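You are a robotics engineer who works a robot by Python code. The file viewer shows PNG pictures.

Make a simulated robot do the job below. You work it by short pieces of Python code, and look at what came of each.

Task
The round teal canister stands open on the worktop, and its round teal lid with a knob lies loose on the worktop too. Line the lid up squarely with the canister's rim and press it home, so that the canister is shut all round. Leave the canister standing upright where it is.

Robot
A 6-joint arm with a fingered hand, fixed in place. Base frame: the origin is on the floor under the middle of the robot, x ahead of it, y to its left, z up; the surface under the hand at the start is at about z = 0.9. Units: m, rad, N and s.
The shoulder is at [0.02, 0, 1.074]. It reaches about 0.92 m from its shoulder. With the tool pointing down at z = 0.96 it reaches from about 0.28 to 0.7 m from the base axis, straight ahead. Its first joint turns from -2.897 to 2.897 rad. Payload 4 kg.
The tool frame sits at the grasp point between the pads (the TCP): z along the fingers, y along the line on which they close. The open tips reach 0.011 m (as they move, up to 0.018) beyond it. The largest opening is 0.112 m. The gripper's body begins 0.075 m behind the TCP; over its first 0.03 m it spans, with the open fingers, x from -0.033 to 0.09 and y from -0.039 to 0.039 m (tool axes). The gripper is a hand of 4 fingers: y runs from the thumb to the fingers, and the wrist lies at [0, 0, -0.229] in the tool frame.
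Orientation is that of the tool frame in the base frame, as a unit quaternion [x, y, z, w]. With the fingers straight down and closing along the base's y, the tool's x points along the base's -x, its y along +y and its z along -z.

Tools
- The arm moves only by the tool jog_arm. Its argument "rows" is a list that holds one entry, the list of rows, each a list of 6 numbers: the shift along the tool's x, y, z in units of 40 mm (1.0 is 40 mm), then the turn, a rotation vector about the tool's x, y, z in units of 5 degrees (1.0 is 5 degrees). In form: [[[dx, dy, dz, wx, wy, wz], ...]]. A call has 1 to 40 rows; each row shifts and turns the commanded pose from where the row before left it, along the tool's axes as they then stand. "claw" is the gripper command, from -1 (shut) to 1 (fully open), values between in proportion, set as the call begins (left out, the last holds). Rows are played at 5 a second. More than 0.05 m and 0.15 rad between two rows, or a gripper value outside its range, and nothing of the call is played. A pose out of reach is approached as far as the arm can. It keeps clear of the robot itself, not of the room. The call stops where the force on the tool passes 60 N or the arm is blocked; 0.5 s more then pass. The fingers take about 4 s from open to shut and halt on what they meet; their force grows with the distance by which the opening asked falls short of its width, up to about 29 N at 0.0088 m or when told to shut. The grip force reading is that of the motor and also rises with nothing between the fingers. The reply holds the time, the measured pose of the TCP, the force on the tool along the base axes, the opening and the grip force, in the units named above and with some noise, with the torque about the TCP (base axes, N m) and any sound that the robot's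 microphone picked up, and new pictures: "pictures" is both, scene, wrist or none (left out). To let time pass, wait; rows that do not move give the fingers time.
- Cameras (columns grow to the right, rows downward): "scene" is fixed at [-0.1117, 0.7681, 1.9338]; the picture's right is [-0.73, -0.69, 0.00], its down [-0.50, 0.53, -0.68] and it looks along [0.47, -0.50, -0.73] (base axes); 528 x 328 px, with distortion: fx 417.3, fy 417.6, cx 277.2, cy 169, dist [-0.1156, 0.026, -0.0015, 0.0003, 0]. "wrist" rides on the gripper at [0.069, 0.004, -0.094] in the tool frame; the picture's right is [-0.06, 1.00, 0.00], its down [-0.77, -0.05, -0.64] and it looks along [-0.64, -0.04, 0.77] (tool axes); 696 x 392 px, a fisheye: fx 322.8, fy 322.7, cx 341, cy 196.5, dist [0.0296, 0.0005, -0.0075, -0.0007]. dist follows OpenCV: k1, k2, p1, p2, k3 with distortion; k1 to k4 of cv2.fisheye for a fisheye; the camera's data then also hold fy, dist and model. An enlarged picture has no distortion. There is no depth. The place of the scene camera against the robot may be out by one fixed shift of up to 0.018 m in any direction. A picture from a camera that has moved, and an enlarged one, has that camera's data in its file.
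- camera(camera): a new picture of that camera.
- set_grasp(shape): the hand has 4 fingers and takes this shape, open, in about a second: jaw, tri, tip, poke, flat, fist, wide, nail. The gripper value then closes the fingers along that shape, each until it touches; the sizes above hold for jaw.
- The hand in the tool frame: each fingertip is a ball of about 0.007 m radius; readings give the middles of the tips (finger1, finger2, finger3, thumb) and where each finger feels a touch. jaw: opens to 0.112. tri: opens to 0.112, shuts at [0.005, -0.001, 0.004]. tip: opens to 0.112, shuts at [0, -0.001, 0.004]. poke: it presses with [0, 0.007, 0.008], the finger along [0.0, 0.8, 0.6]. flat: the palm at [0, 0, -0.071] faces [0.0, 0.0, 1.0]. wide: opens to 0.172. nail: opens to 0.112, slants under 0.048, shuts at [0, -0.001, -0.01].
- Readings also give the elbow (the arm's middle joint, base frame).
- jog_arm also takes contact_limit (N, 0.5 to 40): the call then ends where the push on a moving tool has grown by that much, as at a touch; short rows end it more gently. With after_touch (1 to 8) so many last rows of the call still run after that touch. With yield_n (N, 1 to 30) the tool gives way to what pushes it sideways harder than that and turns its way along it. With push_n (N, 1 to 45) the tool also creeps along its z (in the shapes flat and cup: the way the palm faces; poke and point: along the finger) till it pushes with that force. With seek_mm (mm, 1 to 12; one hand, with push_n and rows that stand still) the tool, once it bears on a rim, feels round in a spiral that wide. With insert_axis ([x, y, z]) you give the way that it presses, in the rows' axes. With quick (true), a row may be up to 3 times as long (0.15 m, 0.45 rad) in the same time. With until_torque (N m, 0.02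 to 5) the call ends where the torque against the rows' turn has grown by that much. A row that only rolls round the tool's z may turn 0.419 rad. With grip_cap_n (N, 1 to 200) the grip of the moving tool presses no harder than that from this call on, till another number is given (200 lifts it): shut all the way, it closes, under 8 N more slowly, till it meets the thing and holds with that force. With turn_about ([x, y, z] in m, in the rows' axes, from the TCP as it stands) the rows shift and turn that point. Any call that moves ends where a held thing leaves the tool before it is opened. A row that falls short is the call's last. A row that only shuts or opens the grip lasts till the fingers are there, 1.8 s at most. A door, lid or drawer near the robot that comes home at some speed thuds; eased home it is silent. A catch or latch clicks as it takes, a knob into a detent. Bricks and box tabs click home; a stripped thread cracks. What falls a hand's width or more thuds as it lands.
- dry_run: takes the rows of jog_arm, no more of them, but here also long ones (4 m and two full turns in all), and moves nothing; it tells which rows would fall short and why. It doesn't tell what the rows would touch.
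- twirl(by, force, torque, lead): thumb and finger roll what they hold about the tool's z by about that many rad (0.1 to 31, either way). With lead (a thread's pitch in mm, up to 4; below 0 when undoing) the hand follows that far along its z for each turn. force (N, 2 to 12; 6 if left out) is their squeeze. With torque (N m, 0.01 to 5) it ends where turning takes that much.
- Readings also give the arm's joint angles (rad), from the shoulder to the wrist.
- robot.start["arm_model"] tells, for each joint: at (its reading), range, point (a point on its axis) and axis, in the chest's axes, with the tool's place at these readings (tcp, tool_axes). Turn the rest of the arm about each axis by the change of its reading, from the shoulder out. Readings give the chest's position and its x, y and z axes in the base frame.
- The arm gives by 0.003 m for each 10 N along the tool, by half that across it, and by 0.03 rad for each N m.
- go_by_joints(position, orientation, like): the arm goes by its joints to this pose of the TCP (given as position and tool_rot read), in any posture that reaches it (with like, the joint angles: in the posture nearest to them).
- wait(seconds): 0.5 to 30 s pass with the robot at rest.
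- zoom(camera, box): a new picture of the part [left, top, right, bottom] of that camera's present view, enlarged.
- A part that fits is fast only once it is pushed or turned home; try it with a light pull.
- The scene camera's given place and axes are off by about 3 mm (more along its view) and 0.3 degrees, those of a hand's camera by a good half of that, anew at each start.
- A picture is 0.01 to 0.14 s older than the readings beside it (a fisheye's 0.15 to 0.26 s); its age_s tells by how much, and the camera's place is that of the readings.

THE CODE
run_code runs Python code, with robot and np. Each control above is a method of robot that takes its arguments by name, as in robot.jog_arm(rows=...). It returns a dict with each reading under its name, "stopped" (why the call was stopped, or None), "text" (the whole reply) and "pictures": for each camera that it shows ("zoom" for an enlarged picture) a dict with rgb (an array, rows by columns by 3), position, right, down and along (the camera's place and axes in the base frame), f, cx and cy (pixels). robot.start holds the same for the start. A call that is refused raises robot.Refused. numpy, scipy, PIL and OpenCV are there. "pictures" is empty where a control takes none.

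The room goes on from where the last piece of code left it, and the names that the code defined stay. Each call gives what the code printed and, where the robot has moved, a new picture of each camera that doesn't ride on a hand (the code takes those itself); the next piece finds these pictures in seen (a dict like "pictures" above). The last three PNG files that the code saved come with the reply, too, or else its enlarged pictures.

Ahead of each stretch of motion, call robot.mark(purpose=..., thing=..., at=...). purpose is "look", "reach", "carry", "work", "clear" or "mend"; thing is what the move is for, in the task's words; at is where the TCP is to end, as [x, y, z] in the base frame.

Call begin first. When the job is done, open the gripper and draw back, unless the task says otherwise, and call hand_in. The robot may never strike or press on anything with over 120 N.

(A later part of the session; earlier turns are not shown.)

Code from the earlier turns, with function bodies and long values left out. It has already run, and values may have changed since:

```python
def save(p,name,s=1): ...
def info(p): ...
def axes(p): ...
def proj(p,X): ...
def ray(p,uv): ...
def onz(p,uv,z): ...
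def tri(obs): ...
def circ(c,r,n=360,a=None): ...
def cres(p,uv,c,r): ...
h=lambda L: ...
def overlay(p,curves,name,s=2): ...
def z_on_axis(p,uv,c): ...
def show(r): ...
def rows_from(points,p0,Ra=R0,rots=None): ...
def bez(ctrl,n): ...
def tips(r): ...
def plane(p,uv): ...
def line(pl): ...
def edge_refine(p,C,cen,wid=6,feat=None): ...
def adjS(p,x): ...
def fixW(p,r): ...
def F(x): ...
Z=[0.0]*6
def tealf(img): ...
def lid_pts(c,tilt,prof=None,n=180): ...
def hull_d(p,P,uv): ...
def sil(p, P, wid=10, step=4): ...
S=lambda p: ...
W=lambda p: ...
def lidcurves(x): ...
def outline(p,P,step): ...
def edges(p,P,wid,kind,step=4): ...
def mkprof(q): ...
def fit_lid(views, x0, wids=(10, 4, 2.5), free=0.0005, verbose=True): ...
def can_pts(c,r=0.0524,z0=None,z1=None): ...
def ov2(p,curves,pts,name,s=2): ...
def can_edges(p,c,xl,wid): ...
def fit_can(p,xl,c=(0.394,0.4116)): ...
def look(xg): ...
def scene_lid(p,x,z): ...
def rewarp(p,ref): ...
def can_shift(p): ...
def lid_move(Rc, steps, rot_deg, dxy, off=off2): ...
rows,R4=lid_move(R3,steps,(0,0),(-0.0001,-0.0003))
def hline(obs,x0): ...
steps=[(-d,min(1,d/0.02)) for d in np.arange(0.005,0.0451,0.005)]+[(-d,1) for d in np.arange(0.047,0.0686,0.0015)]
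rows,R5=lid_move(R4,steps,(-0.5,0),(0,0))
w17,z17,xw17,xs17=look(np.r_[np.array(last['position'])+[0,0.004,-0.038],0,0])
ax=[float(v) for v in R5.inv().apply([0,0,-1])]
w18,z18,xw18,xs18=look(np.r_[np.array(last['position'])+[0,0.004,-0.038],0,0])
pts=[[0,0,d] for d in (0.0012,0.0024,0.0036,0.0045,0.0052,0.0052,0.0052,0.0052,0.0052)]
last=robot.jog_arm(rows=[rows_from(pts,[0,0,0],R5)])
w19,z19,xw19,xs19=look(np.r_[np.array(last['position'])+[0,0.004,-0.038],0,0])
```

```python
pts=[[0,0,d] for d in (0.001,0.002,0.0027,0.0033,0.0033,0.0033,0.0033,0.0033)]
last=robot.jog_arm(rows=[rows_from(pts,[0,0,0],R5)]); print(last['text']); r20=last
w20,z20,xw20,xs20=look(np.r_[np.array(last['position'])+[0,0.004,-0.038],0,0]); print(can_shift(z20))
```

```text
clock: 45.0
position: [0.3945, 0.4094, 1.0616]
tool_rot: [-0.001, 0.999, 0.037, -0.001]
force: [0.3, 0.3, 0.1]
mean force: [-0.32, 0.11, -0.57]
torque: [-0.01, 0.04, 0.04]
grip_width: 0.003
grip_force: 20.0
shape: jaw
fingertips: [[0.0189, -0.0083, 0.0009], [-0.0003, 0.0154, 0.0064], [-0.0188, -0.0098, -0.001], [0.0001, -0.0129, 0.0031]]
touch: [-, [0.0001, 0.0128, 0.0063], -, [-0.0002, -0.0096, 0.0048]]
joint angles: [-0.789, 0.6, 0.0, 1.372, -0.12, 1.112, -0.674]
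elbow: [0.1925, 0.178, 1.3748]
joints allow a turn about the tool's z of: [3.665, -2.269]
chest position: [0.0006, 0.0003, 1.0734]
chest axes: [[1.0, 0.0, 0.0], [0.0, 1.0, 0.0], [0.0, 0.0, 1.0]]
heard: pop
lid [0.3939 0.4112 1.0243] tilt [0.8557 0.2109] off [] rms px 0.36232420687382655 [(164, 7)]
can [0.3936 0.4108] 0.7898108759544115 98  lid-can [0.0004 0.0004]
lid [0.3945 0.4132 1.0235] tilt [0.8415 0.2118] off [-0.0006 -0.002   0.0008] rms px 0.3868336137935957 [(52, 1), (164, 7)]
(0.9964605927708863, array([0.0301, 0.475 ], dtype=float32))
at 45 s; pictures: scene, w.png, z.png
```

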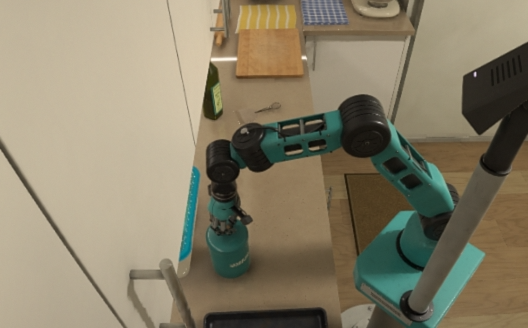

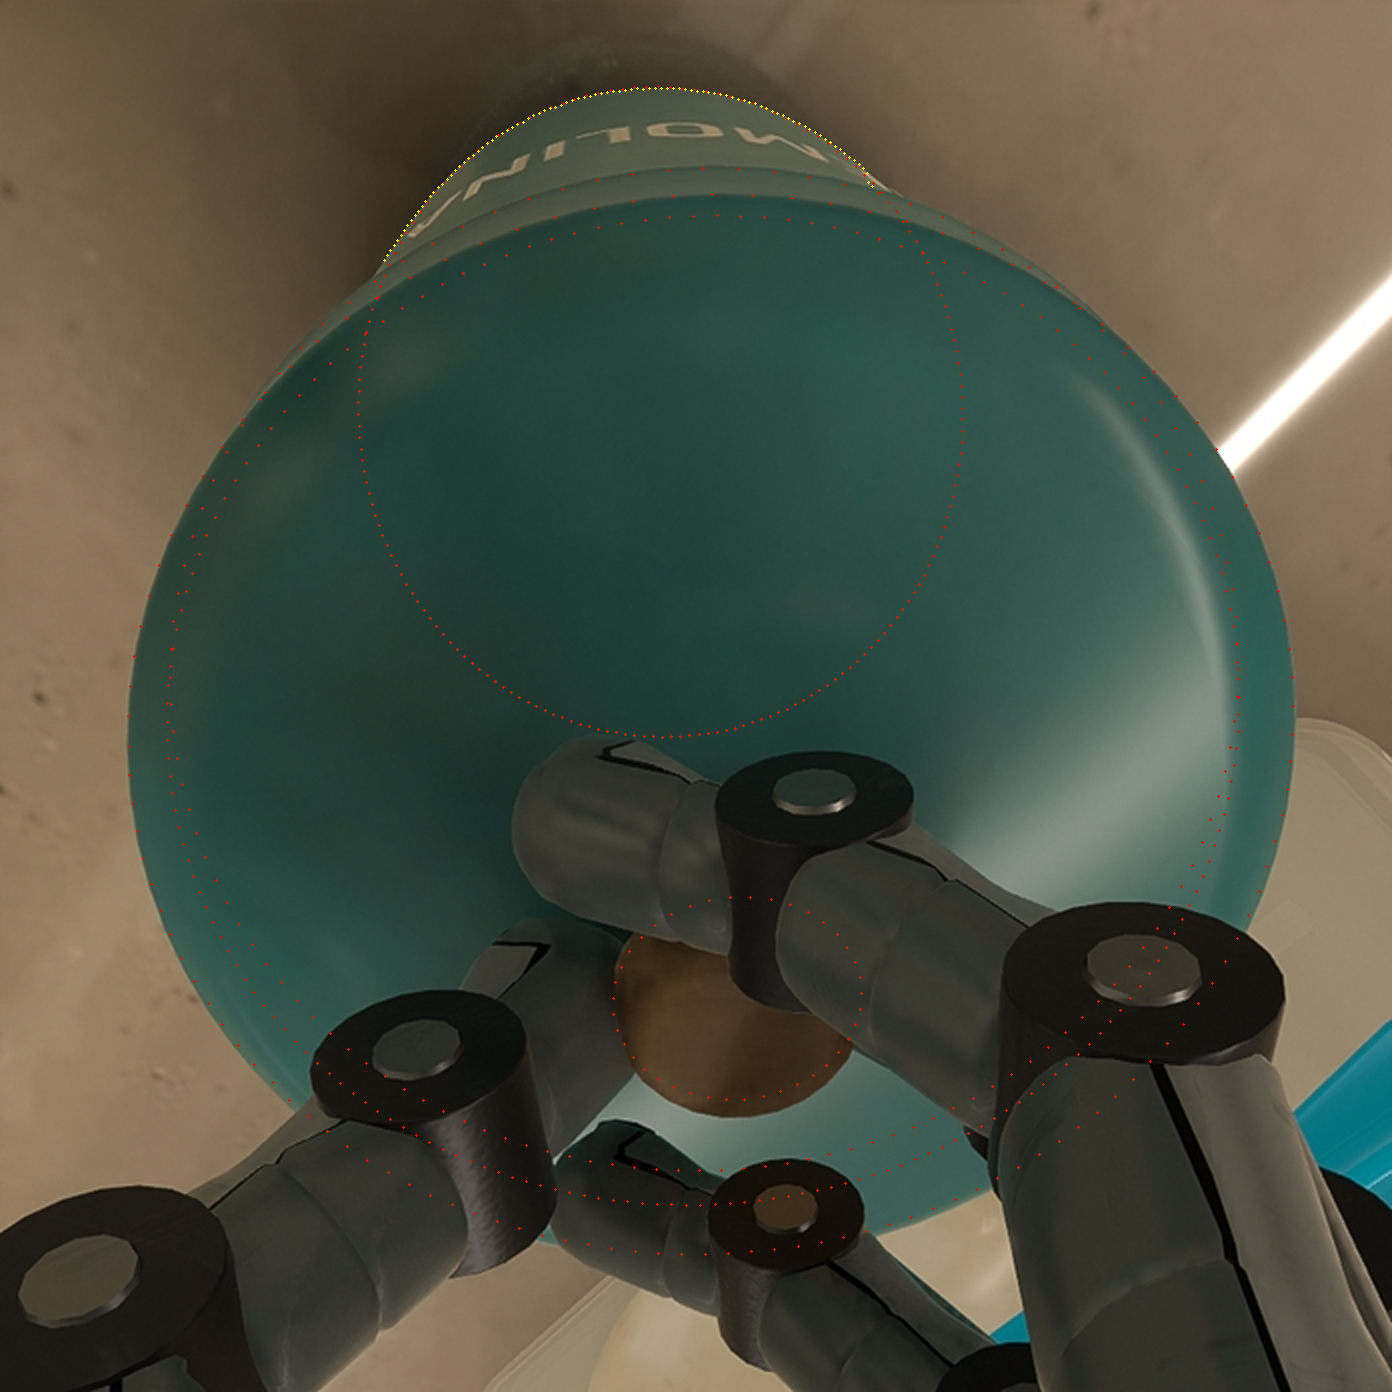

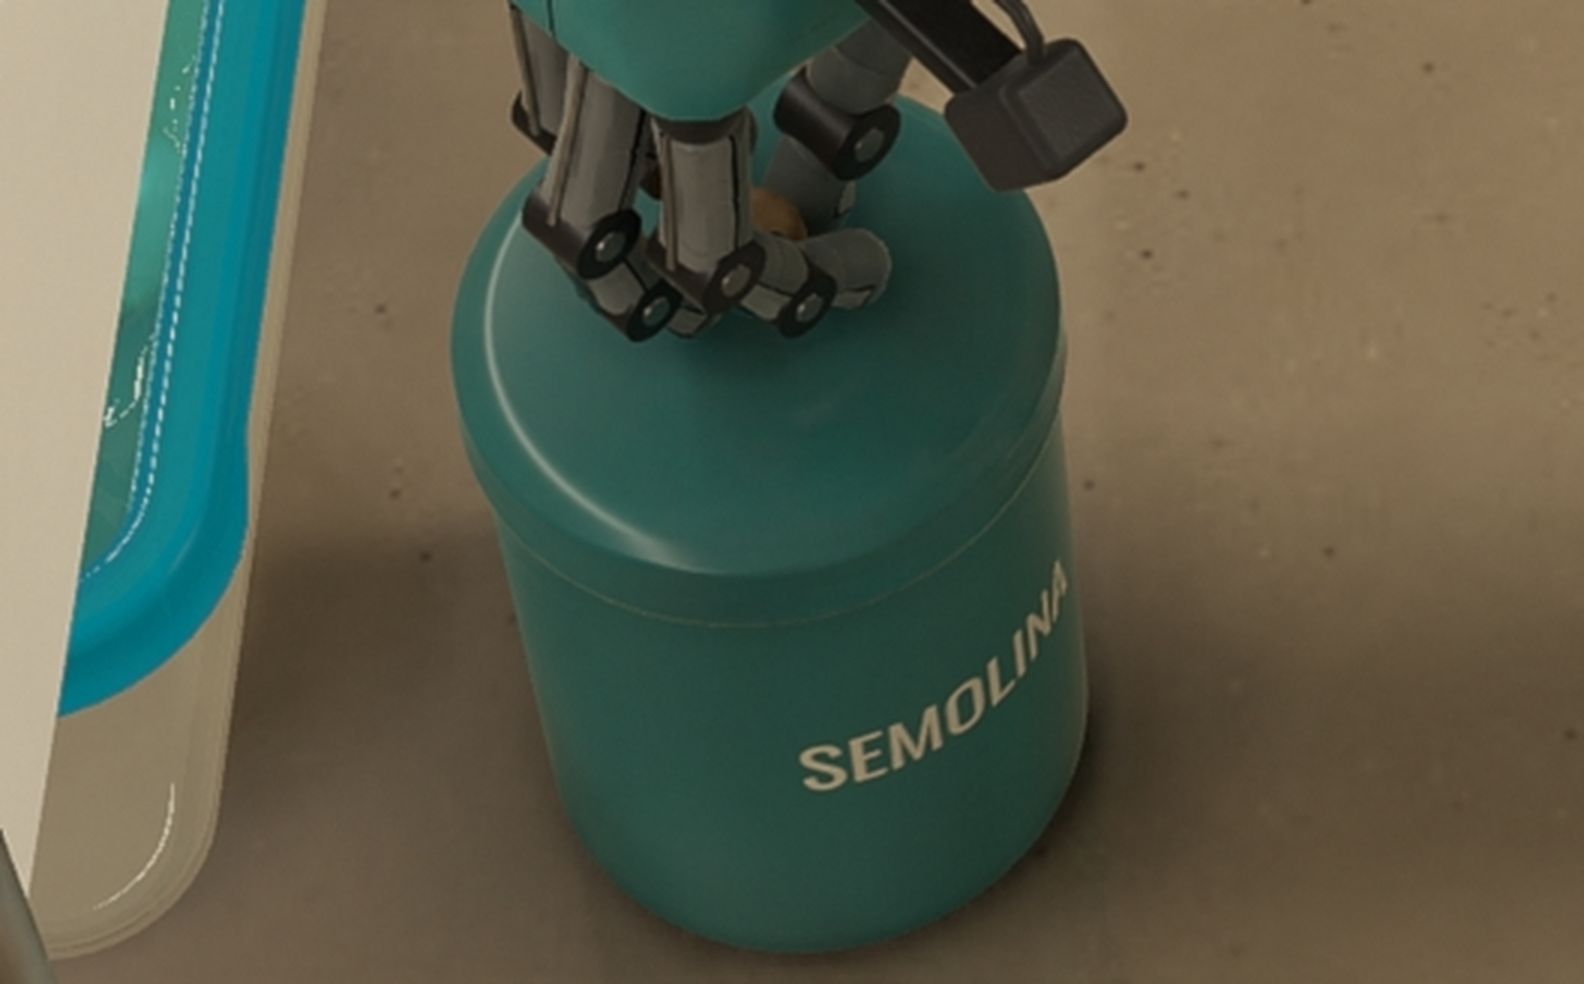

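```python
def brief(r): print([l for l in r['text'].split('\n') if not l.startswith(('chest','joint','elbow','shape'))])
robot.mark(purpose='mend',thing='lift the freed lid clear of the canister',at=[0.395,0.409,1.115])
u=(1-np.cos(np.pi*np.arange(1,7)/6))/2
rows,R6=lid_move(R5,[(0.054*k,k) for k in u],(-0.9,-0.1),(0.0001,-0.0003),off=np.array([0,0.003,-0.038]))
last=robot.jog_arm(rows=[rows]); brief(last)
robot.mark(purpose='work',thing='press the lid home on the canister',at=[0.395,0.409,1.059])
steps=[(-d,1) for d in np.arange(0.005,0.0401,0.005)]+[(-d,1) for d in np.arange(0.042,0.0641,0.002)]
rows,_=lid_move(R6,steps,(0,0),(0,0))
last=robot.jog_arm(rows=[rows],contact_limit=4); brief(last)
if last['position'][2]<1.063:
    ax=[float(v) for v in R6.inv().apply([0,0,-1])]
    last=robot.jog_arm(rows=[[Z]*6],push_n=12,insert_axis=ax); brief(last)
w21,z21,xw21,xs21=look(np.r_[np.array(last['position'])+[0,0.003,-0.038],0,0]); print(can_shift(z21))
```

```text
['clock: 46.5', 'position: [0.3933, 0.4086, 1.1154]', 'tool_rot: [-0.001, 0.999, 0.032, 0.001]', 'force: [-1.0, 0.5, 0.0]', 'torque: [0.04, 0.01, 0.02]', 'grip_width: 0.003', 'grip_force: 19.8', 'fingertips: [[0.0189, -0.0083, 0.0009], [-0.0003, 0.0154, 0.0064], [-0.0188, -0.0098, -0.001], [0.0001, -0.0129, 0.0031]]', 'touch: [-, [-0.0001, 0.0121, 0.0059], -, [-0.0002, -0.0096, 0.0047]]']
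['clock: 50.6', 'position: [0.395, 0.4087, 1.0606]', 'tool_rot: [-0.001, 1.0, 0.031, 0.0]', 'force: [0.2, 0.5, 1.0]', 'torque: [-0.02, 0.02, 0.01]', 'grip_width: 0.0031', 'grip_force: 19.9', 'fingertips: [[0.0189, -0.0083, 0.0009], [-0.0003, 0.0154, 0.0064], [-0.0188, -0.0098, -0.001], [0.0001, -0.0129, 0.0031]]', 'touch: [-, [-0.001, 0.0128, 0.0063], -, [0.0003, -0.0105, 0.0046]]', "stopped in row 18: the force on the tool changed by as much as was asked; the commanded pose now lies on the row's line, as far along as the tool got"]
['clock: 51.9', 'position: [0.3958, 0.4078, 1.0593]', 'tool_rot: [0.0, 0.999, 0.032, 0.001]', 'force: [-0.1, 0.9, 11.1]', 'mean force: [-0.02, -0.6, 9.08]', 'torque: [-0.04, -0.01, -0.07]', 'grip_width: 0.0034', 'grip_force: 19.5', 'fingertips: [[0.0189, -0.0083, 0.0009], [-0.0003, 0.0154, 0.0064], [-0.0188, -0.0098, -0.001], [-0.0004, -0.0133, 0.0016]]', 'touch: [-, [0.0002, 0.0131, 0.0071], -, [0.0007, -0.0115, 0.0062]]', 'heard: snap']
lid [0.3939 0.4121 1.0218] tilt [0.4361 0.3593] off [] rms px 0.3567654037790671 [(160, 6)]
can [0.3934 0.412 ] 0.8615815353269516 100  lid-can [0.0005 0.0001]
lid [0.3947 0.4131 1.0214] tilt [0.4307 0.3728] off [-0.0008 -0.0009  0.0004] rms px 0.35548291213959904 [(52, 2), (160, 6)]
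(0.9962068103328864, array([-0.0082,  0.4312], dtype=float32))
at 52 s; pictures: scene, w.png, z.png
```

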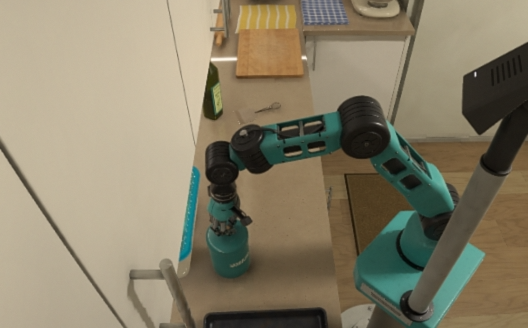

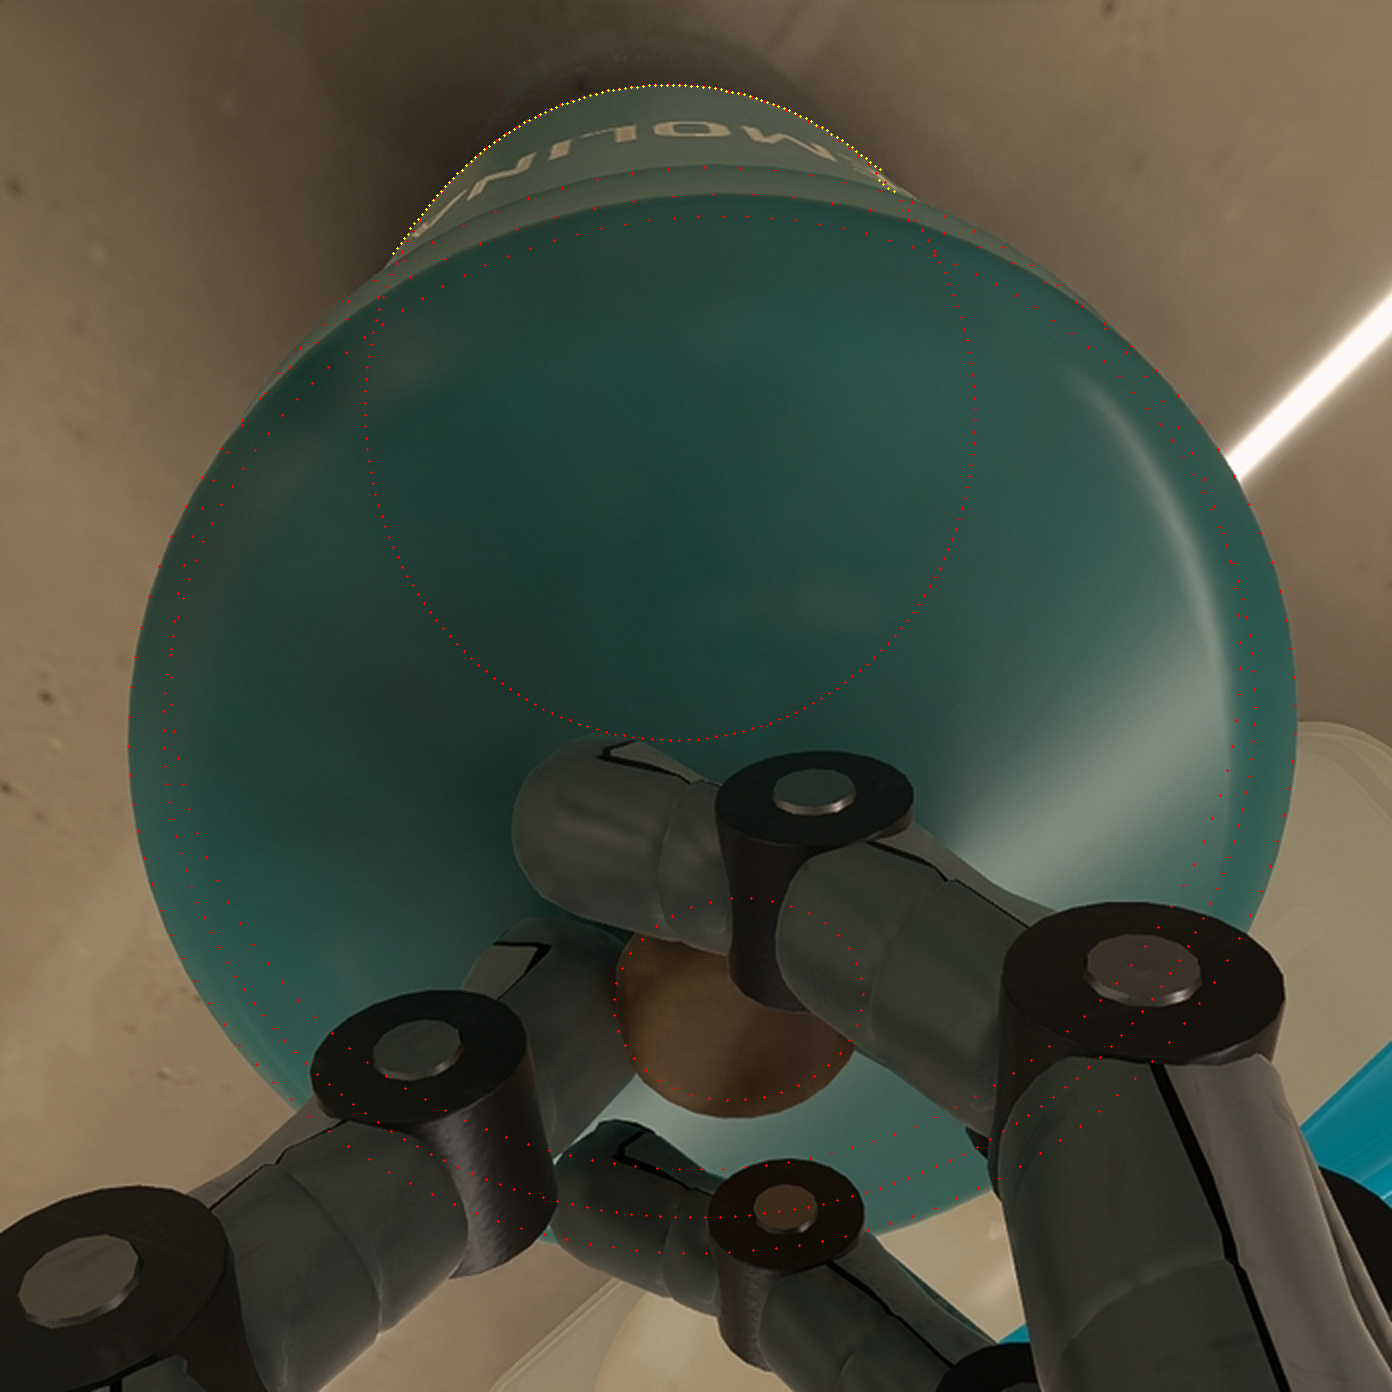

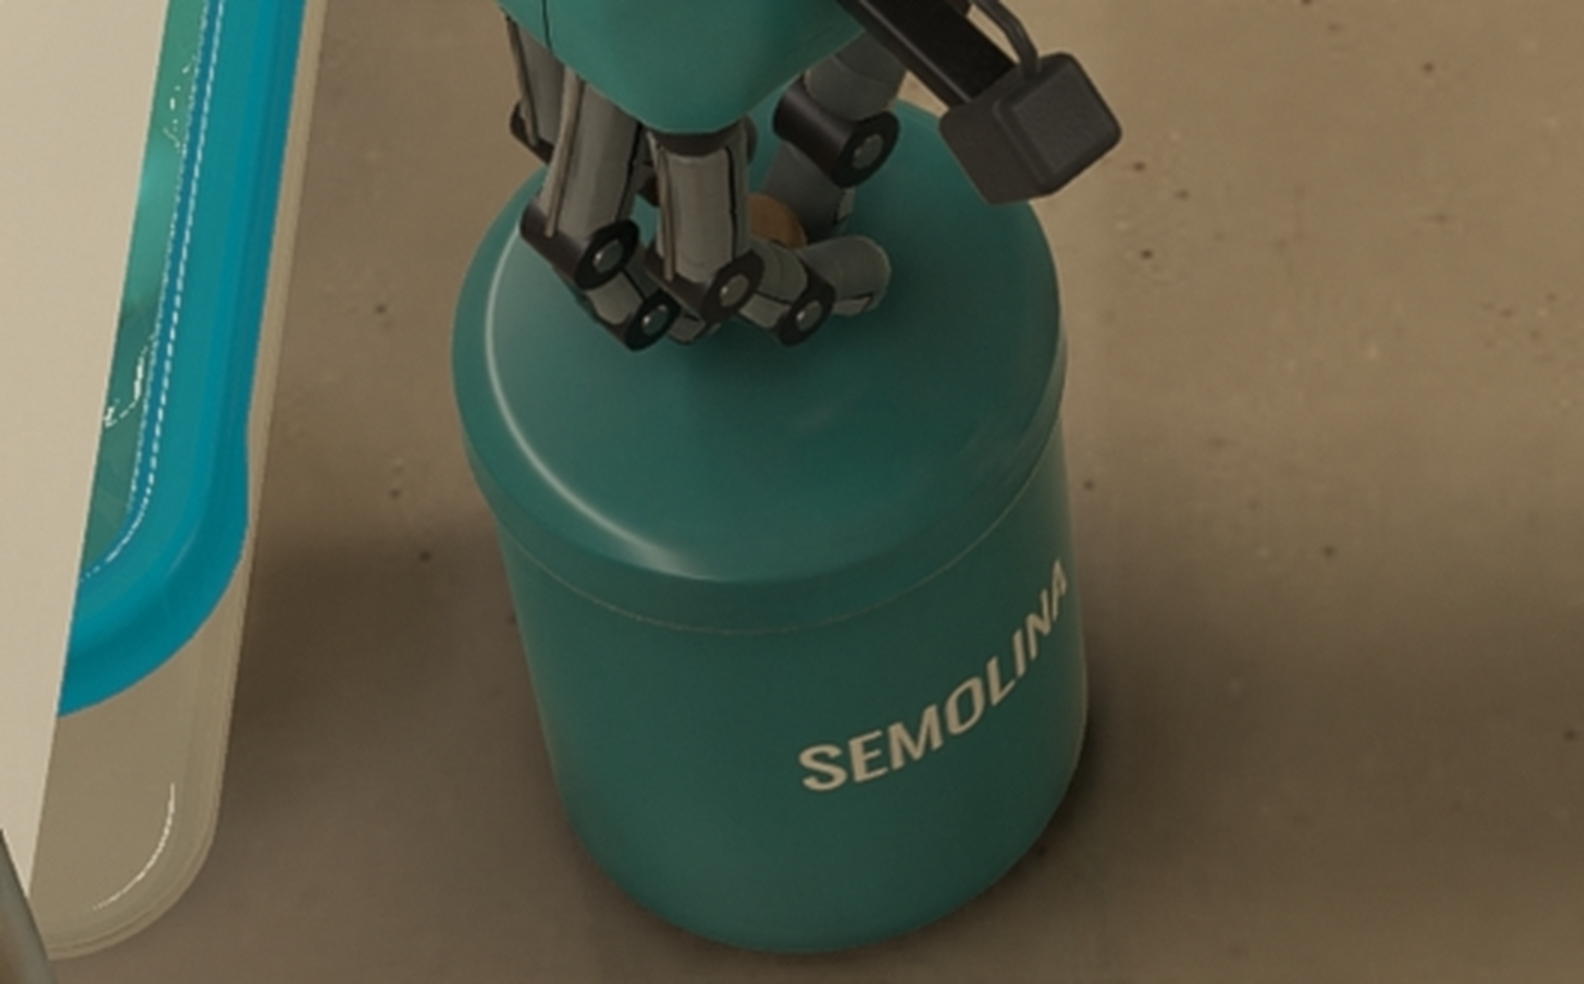

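```python
robot.mark(purpose='work',thing='check the lid with a very light pull',at=[0.3955,0.408,1.0598])
last=robot.jog_arm(rows=[rows_from([[0,0,d] for d in (0.001,0.002,0.003,0.003,0.003,0.003,0.003)],[0,0,0],R6)]); brief(last)
```

```text
['clock: 53.4', 'position: [0.3959, 0.408, 1.0593]', 'tool_rot: [0.0, 1.0, 0.031, 0.0]', 'force: [-0.9, -0.7, 4.5]', 'mean force: [-0.14, 0.12, 4.68]', 'torque: [-0.02, 0.01, -0.01]', 'grip_width: 0.0033', 'grip_force: 20.2', 'fingertips: [[0.0189, -0.0083, 0.0009], [-0.0003, 0.0154, 0.0064], [-0.0188, -0.0098, -0.001], [-0.0004, -0.0133, 0.0016]]', 'touch: [-, [-0.0002, 0.0127, 0.0063], -, [0.0, -0.0109, 0.0051]]']
at 53 s; pictures: scene
```

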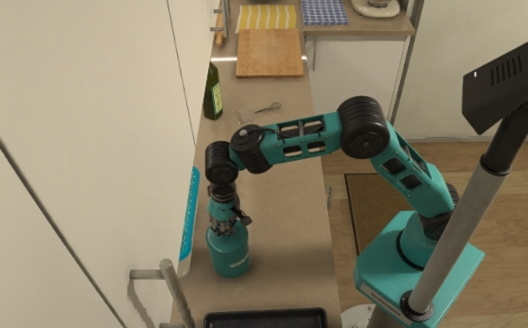

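```python
for i in range(3):
    fz=last['mean force'][2]
    if fz<-1.4 or 'heard' in last['text']: break
    d=min(0.0023,(fz+1.9)/2600)
    last=robot.jog_arm(rows=[rows_from([[0,0,d*k] for k in (0.5,1,1,1,1,1,1)],[0,0,0],R6)]); print(d); brief(last)
w22,z22,xw22,xs22=look(np.r_[np.array(last['position'])+[0,0.003,-0.038],0,0]); print(can_shift(z22))
```

```text
0.0023
['clock: 54.9', 'position: [0.3959, 0.408, 1.0594]', 'tool_rot: [0.0, 1.0, 0.031, 0.0]', 'force: [0.8, 0.4, -0.1]', 'mean force: [0.03, 0.71, 0.65]', 'torque: [-0.05, 0.0, 0.0]', 'grip_width: 0.0033', 'grip_force: 20.3', 'fingertips: [[0.0189, -0.0083, 0.0009], [-0.0003, 0.0154, 0.0064], [-0.0188, -0.0098, -0.001], [0.0005, -0.0131, 0.0032]]', 'touch: [-, [0.0007, 0.013, 0.0063], -, [0.0003, -0.0105, 0.0046]]']
0.0009807692307692308
['clock: 56.4', 'position: [0.3956, 0.4079, 1.0617]', 'tool_rot: [-0.001, 1.0, 0.031, 0.0]', 'force: [-0.3, 0.6, 1.8]', 'mean force: [0.18, -0.03, 0.84]', 'torque: [-0.03, 0.02, 0.02]', 'grip_width: 0.003', 'grip_force: 20.1', 'fingertips: [[0.0189, -0.0083, 0.0009], [-0.0003, 0.0154, 0.0064], [-0.0188, -0.0098, -0.001], [0.0005, -0.0131, 0.0032]]', 'touch: [-, [0.0, 0.0137, 0.0057], -, [-0.0003, -0.0112, 0.0048]]', 'heard: pop']
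lid [0.3952 0.4111 1.0223] tilt [0.5214 0.2854] off [] rms px 0.3626156830694449 [(163, 7)]
can [0.3948 0.4109] 0.8169828249188134 98  lid-can [0.0004 0.0002]
lid [0.3953 0.4129 1.0219] tilt [0.5228 0.2756] off [-0.     -0.0018  0.0004] rms px 0.36972004284359744 [(52, 2), (162, 7)]
(0.9945975977660902, array([-0.129,  0.396], dtype=float32))
at 56 s; pictures: scene, w.png, z.png
```

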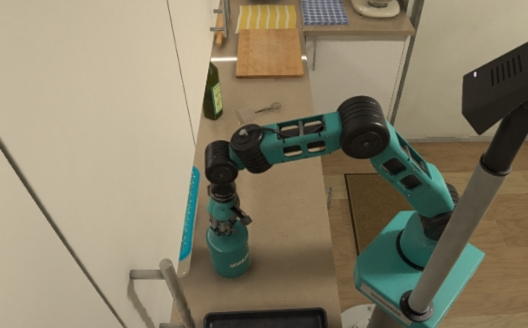

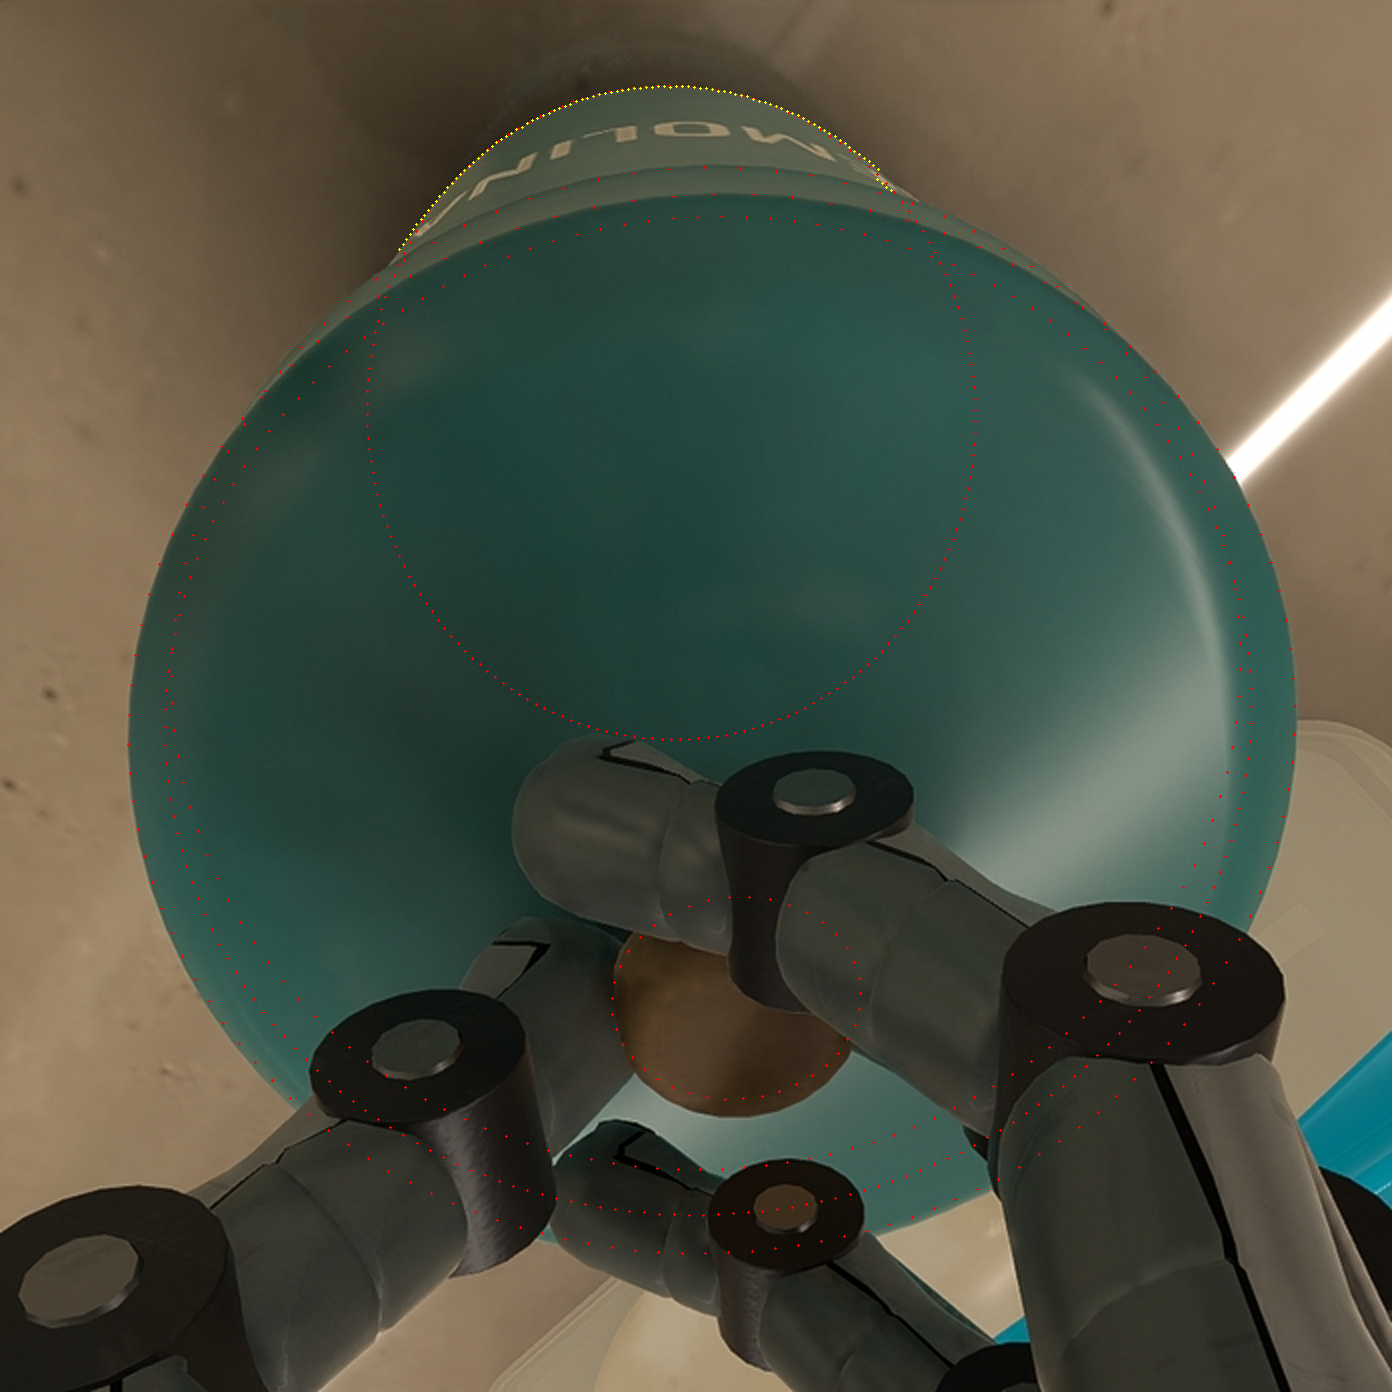

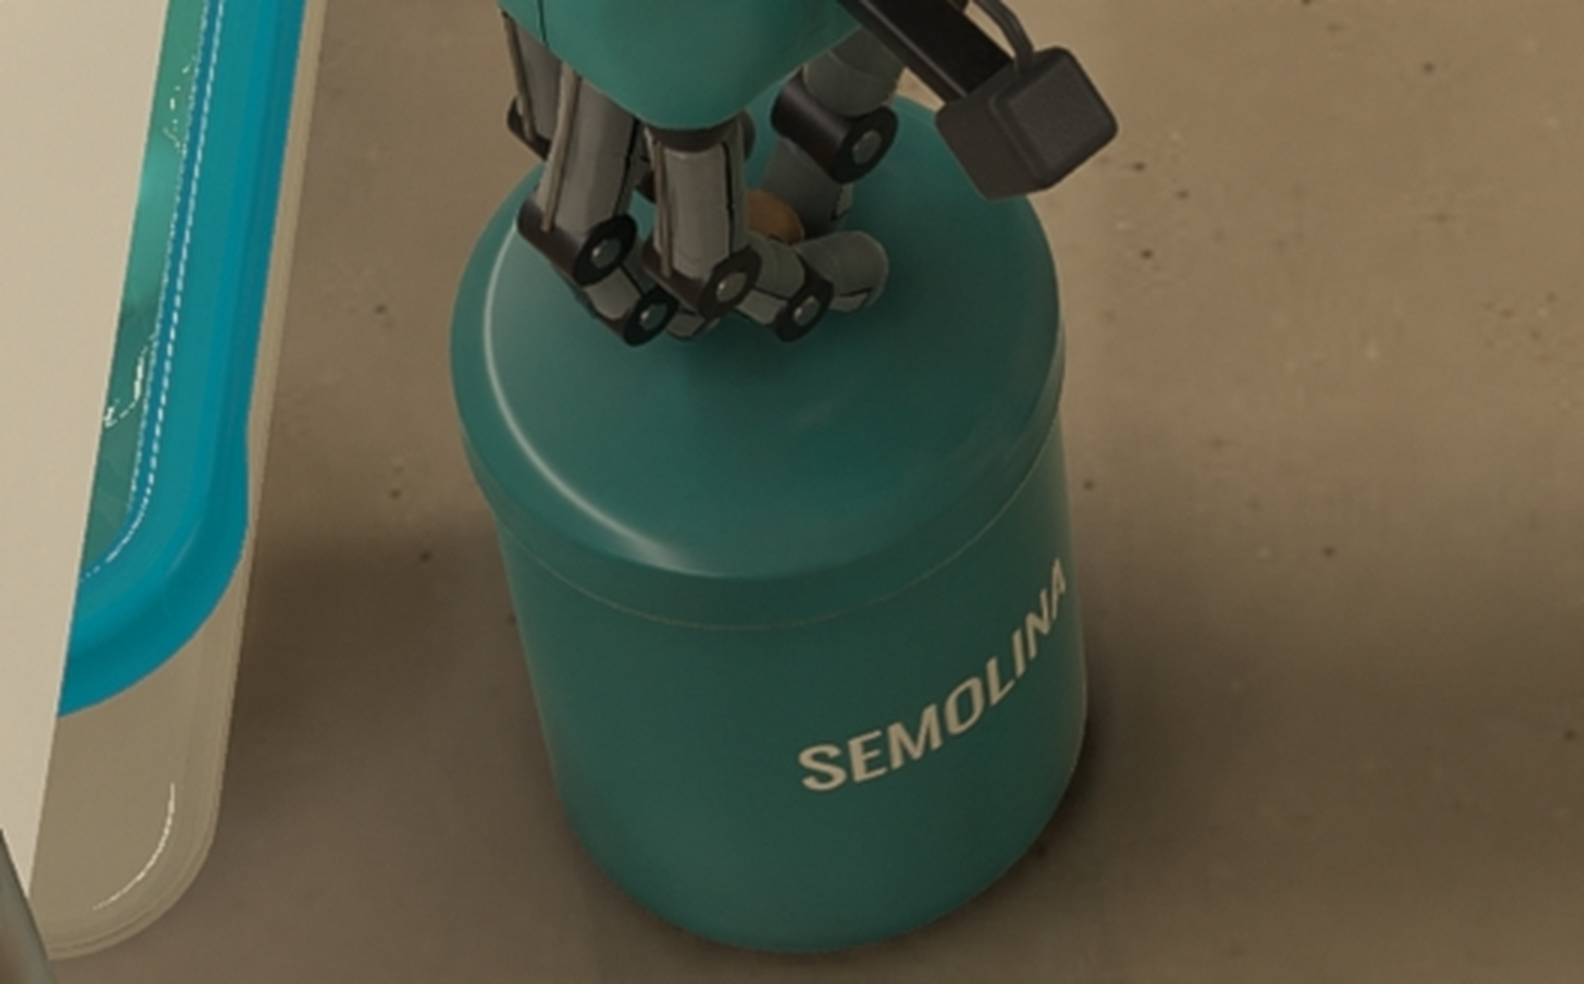

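```python
robot.mark(purpose='mend',thing='lift the freed lid clear of the canister',at=[0.395,0.408,1.112])
u=(1-np.cos(np.pi*np.arange(1,7)/6))/2
rows,R7=lid_move(R6,[(0.052*k,k) for k in u],(-0.45,-0.1),(0,0),off=np.array([0,0.003,-0.038]))
last=robot.jog_arm(rows=[rows]); brief(last)
robot.mark(purpose='work',thing='press the lid home on the canister',at=[0.395,0.409,1.059])
steps=[(-d,1) for d in np.arange(0.005,0.0351,0.005)]+[(-d,1) for d in np.arange(0.038,0.0601,0.002)]
rows,_=lid_move(R7,steps,(0,0),(0,0))
last=robot.jog_arm(rows=[rows],contact_limit=4); brief(last)
if last['position'][2]<1.063:
    ax=[float(v) for v in R7.inv().apply([0,0,-1])]
    last=robot.jog_arm(rows=[[Z]*6],push_n=12,insert_axis=ax); brief(last)
w23,z23,xw23,xs23=look(np.r_[np.array(last['position'])+[0,0.003,-0.038],0,0]); print(can_shift(z23))
```

```text
['clock: 58.1', 'position: [0.3941, 0.4089, 1.1142]', 'tool_rot: [0.0, 1.0, 0.028, 0.003]', 'force: [0.5, 0.5, -1.3]', 'torque: [-0.01, 0.03, 0.02]', 'grip_width: 0.003', 'grip_force: 20.0', 'fingertips: [[0.0189, -0.0083, 0.0009], [0.0005, 0.0142, 0.0062], [-0.0188, -0.0098, -0.001], [0.0005, -0.0131, 0.0032]]', 'touch: [-, [-0.0002, 0.0129, 0.0061], -, [0.0002, -0.0094, 0.0039]]']
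['clock: 62.1', 'position: [0.3949, 0.4091, 1.0606]', 'tool_rot: [-0.001, 1.0, 0.028, 0.002]', 'force: [0.0, 0.1, 0.4]', 'torque: [0.0, 0.03, 0.01]', 'grip_width: 0.0031', 'grip_force: 20.3', 'fingertips: [[0.0189, -0.0083, 0.0009], [0.0, 0.0149, 0.0062], [-0.0188, -0.0098, -0.001], [0.0005, -0.0131, 0.0032]]', 'touch: [-, [0.0008, 0.0136, 0.0059], -, [-0.0005, -0.0104, 0.0052]]', "stopped in row 18: the force on the tool changed by as much as was asked; the commanded pose now lies on the row's line, as far along as the tool got"]
['clock: 63.4', 'position: [0.395, 0.4097, 1.0607]', 'tool_rot: [0.0, 1.0, 0.029, 0.003]', 'force: [0.4, -0.3, 11.7]', 'mean force: [-0.65, -0.66, 8.97]', 'torque: [-0.05, 0.03, 0.0]', 'grip_width: 0.0031', 'grip_force: 19.9', 'fingertips: [[0.0189, -0.0083, 0.0009], [0.0, 0.0149, 0.0062], [-0.0188, -0.0098, -0.001], [-0.0001, -0.0125, 0.0019]]', 'touch: [-, [0.0009, 0.0132, 0.0069], -, [0.001, -0.0109, 0.006]]', 'heard: snap']
lid [0.395  0.4122 1.0228] tilt [0.4291 0.2564] off [] rms px 0.3305537666956594 [(159, 7)]
can [0.3945 0.4125] 0.8088936306143658 103  lid-can [ 0.0006 -0.0002]
lid [0.3951 0.4131 1.0211] tilt [0.4177 0.248 ] off [-0.     -0.0009  0.0017] rms px 0.3422680334066272 [(50, 2), (159, 7)]
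(0.9935229566588887, array([-0.2302,  0.3828], dtype=float32))
at 63 s; pictures: scene, w.png, z.png
```

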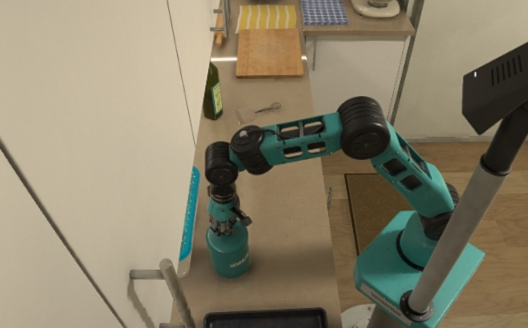

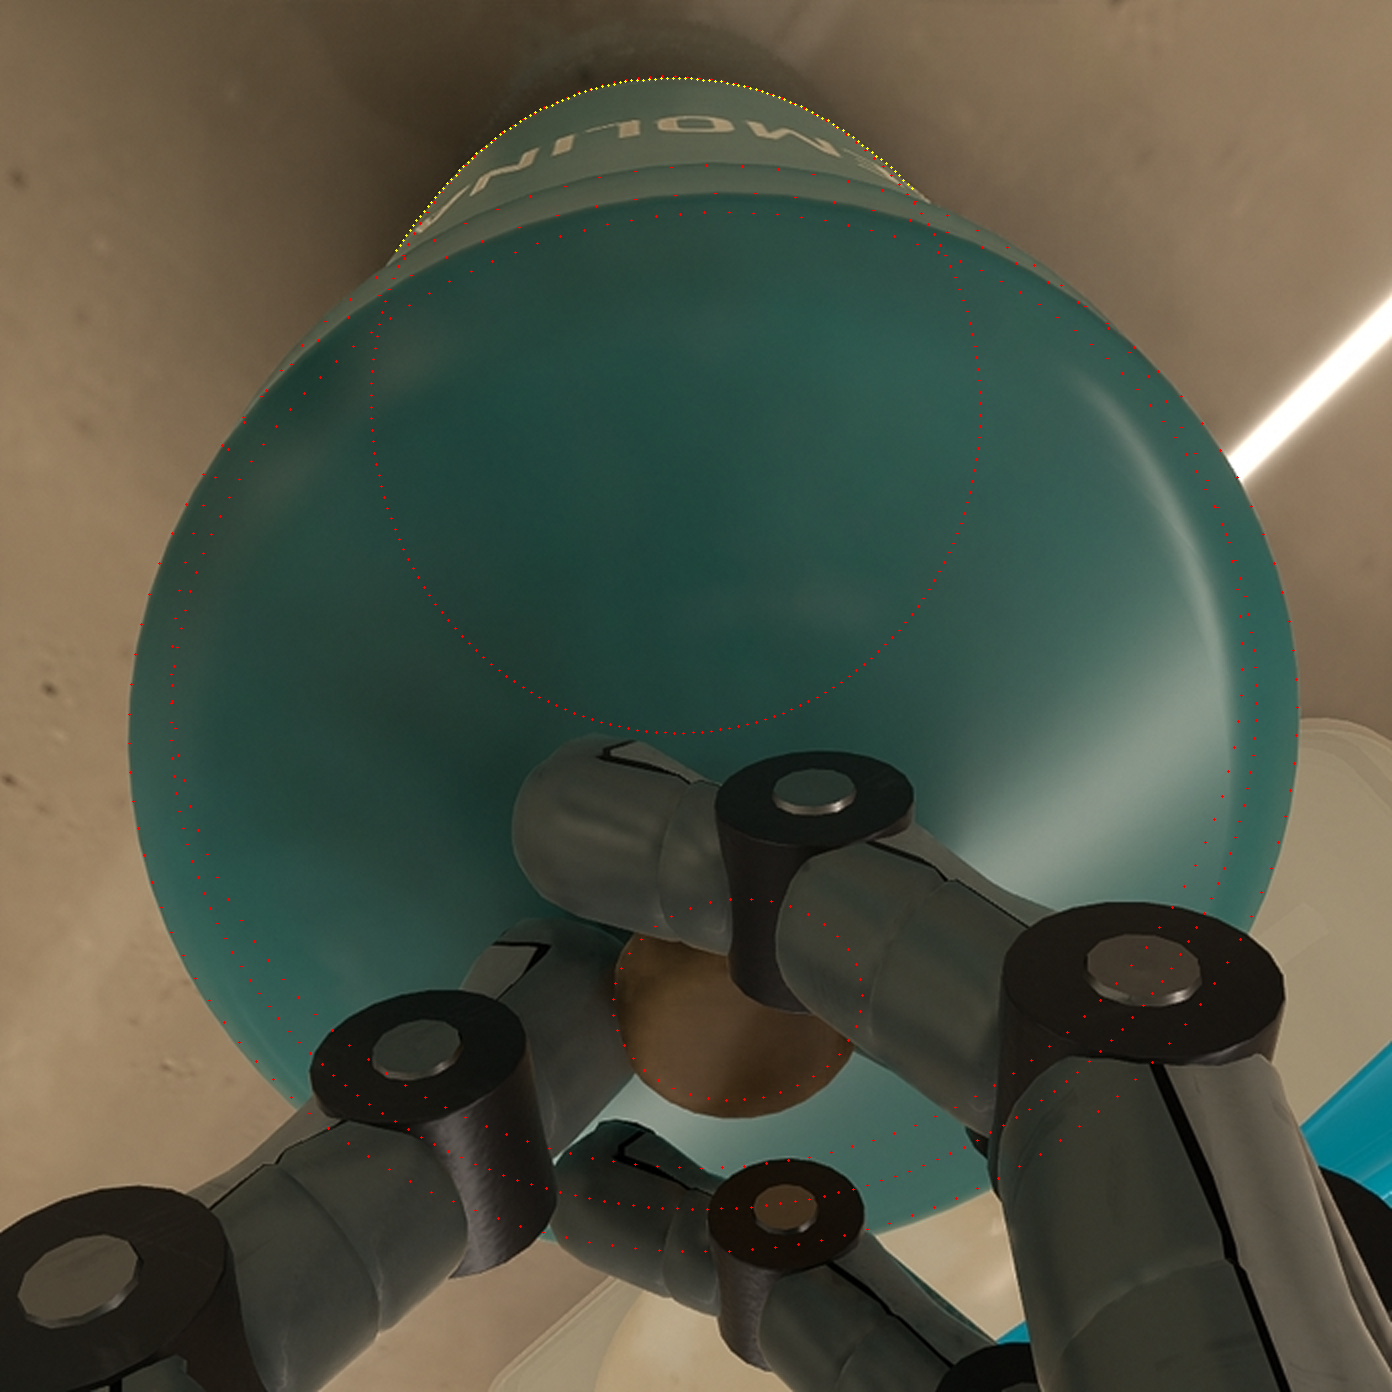

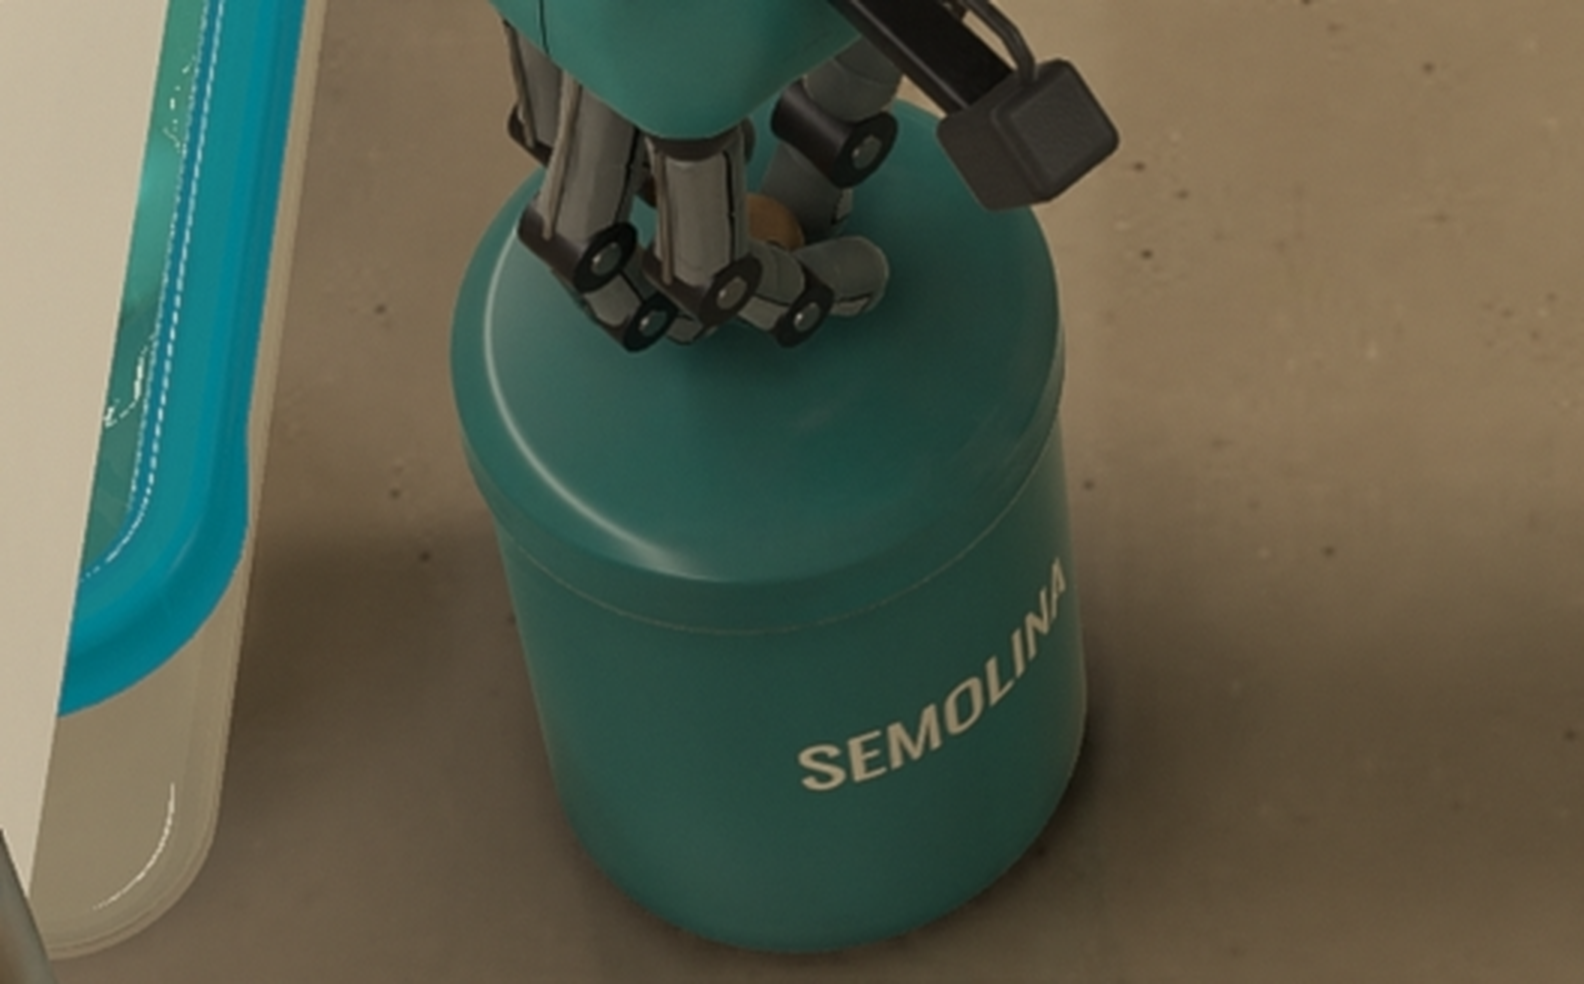

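```python
robot.mark(purpose='clear',thing='let go of the lid on the canister',at=[0.33,0.35,1.13])
last=robot.jog_arm(rows=[[Z]*5],grip_cap_n=4,push_n=9,insert_axis=ax); brief(last)
```

```text
['clock: 64.7', 'position: [0.3956, 0.4098, 1.0599]', 'tool_rot: [-0.001, 1.0, 0.03, 0.004]', 'force: [-0.8, 2.0, 7.9]', 'mean force: [-0.84, 1.26, 8.69]', 'torque: [-0.03, 0.07, 0.0]', 'grip_width: 0.0057', 'grip_force: 4.8', 'fingertips: [[0.0194, 0.0007, 0.0033], [0.0004, 0.0136, 0.0054], [-0.0194, -0.0027, 0.0028], [-0.0003, -0.0144, 0.0015]]', 'touch: [-, [0.0008, 0.012, 0.0067], -, [0.0002, -0.013, 0.0054]]']
at 65 s; pictures: scene
```

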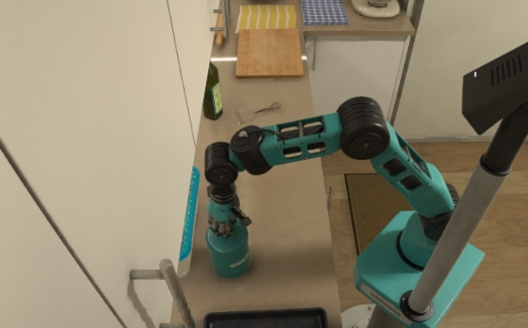

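```python
last=robot.jog_arm(rows=[rows_from([[0,0,0.0023]]*8,[0,0,0],R7)],claw=-0.2); brief(last)
w24=robot.camera(camera='wrist')['pictures']['wrist']; save(w24,'w.png',2)
z24=robot.zoom(camera='scene',box=[176,212,284,280])['pictures']['zoom']; save(z24,'z.png',3); print(can_shift(z24))
```

```text
['clock: 66.8', 'position: [0.3961, 0.4081, 1.0576]', 'tool_rot: [-0.002, 1.0, 0.028, 0.003]', 'force: [-1.1, -0.5, -0.2]', 'mean force: [-0.24, 0.46, 1.9]', 'torque: [-0.01, -0.01, -0.01]', 'grip_width: 0.0469', 'grip_force: 0.1', 'fingertips: [[0.0201, 0.0289, 0.0042], [0.0001, 0.03, 0.0037], [-0.0193, 0.0289, 0.0035], [-0.0002, -0.0329, 0.0027]]']
(0.9888592339737537, array([ 0.6074, -0.8413], dtype=float32))
at 67 s; pictures: scene, w.png, z.png
```

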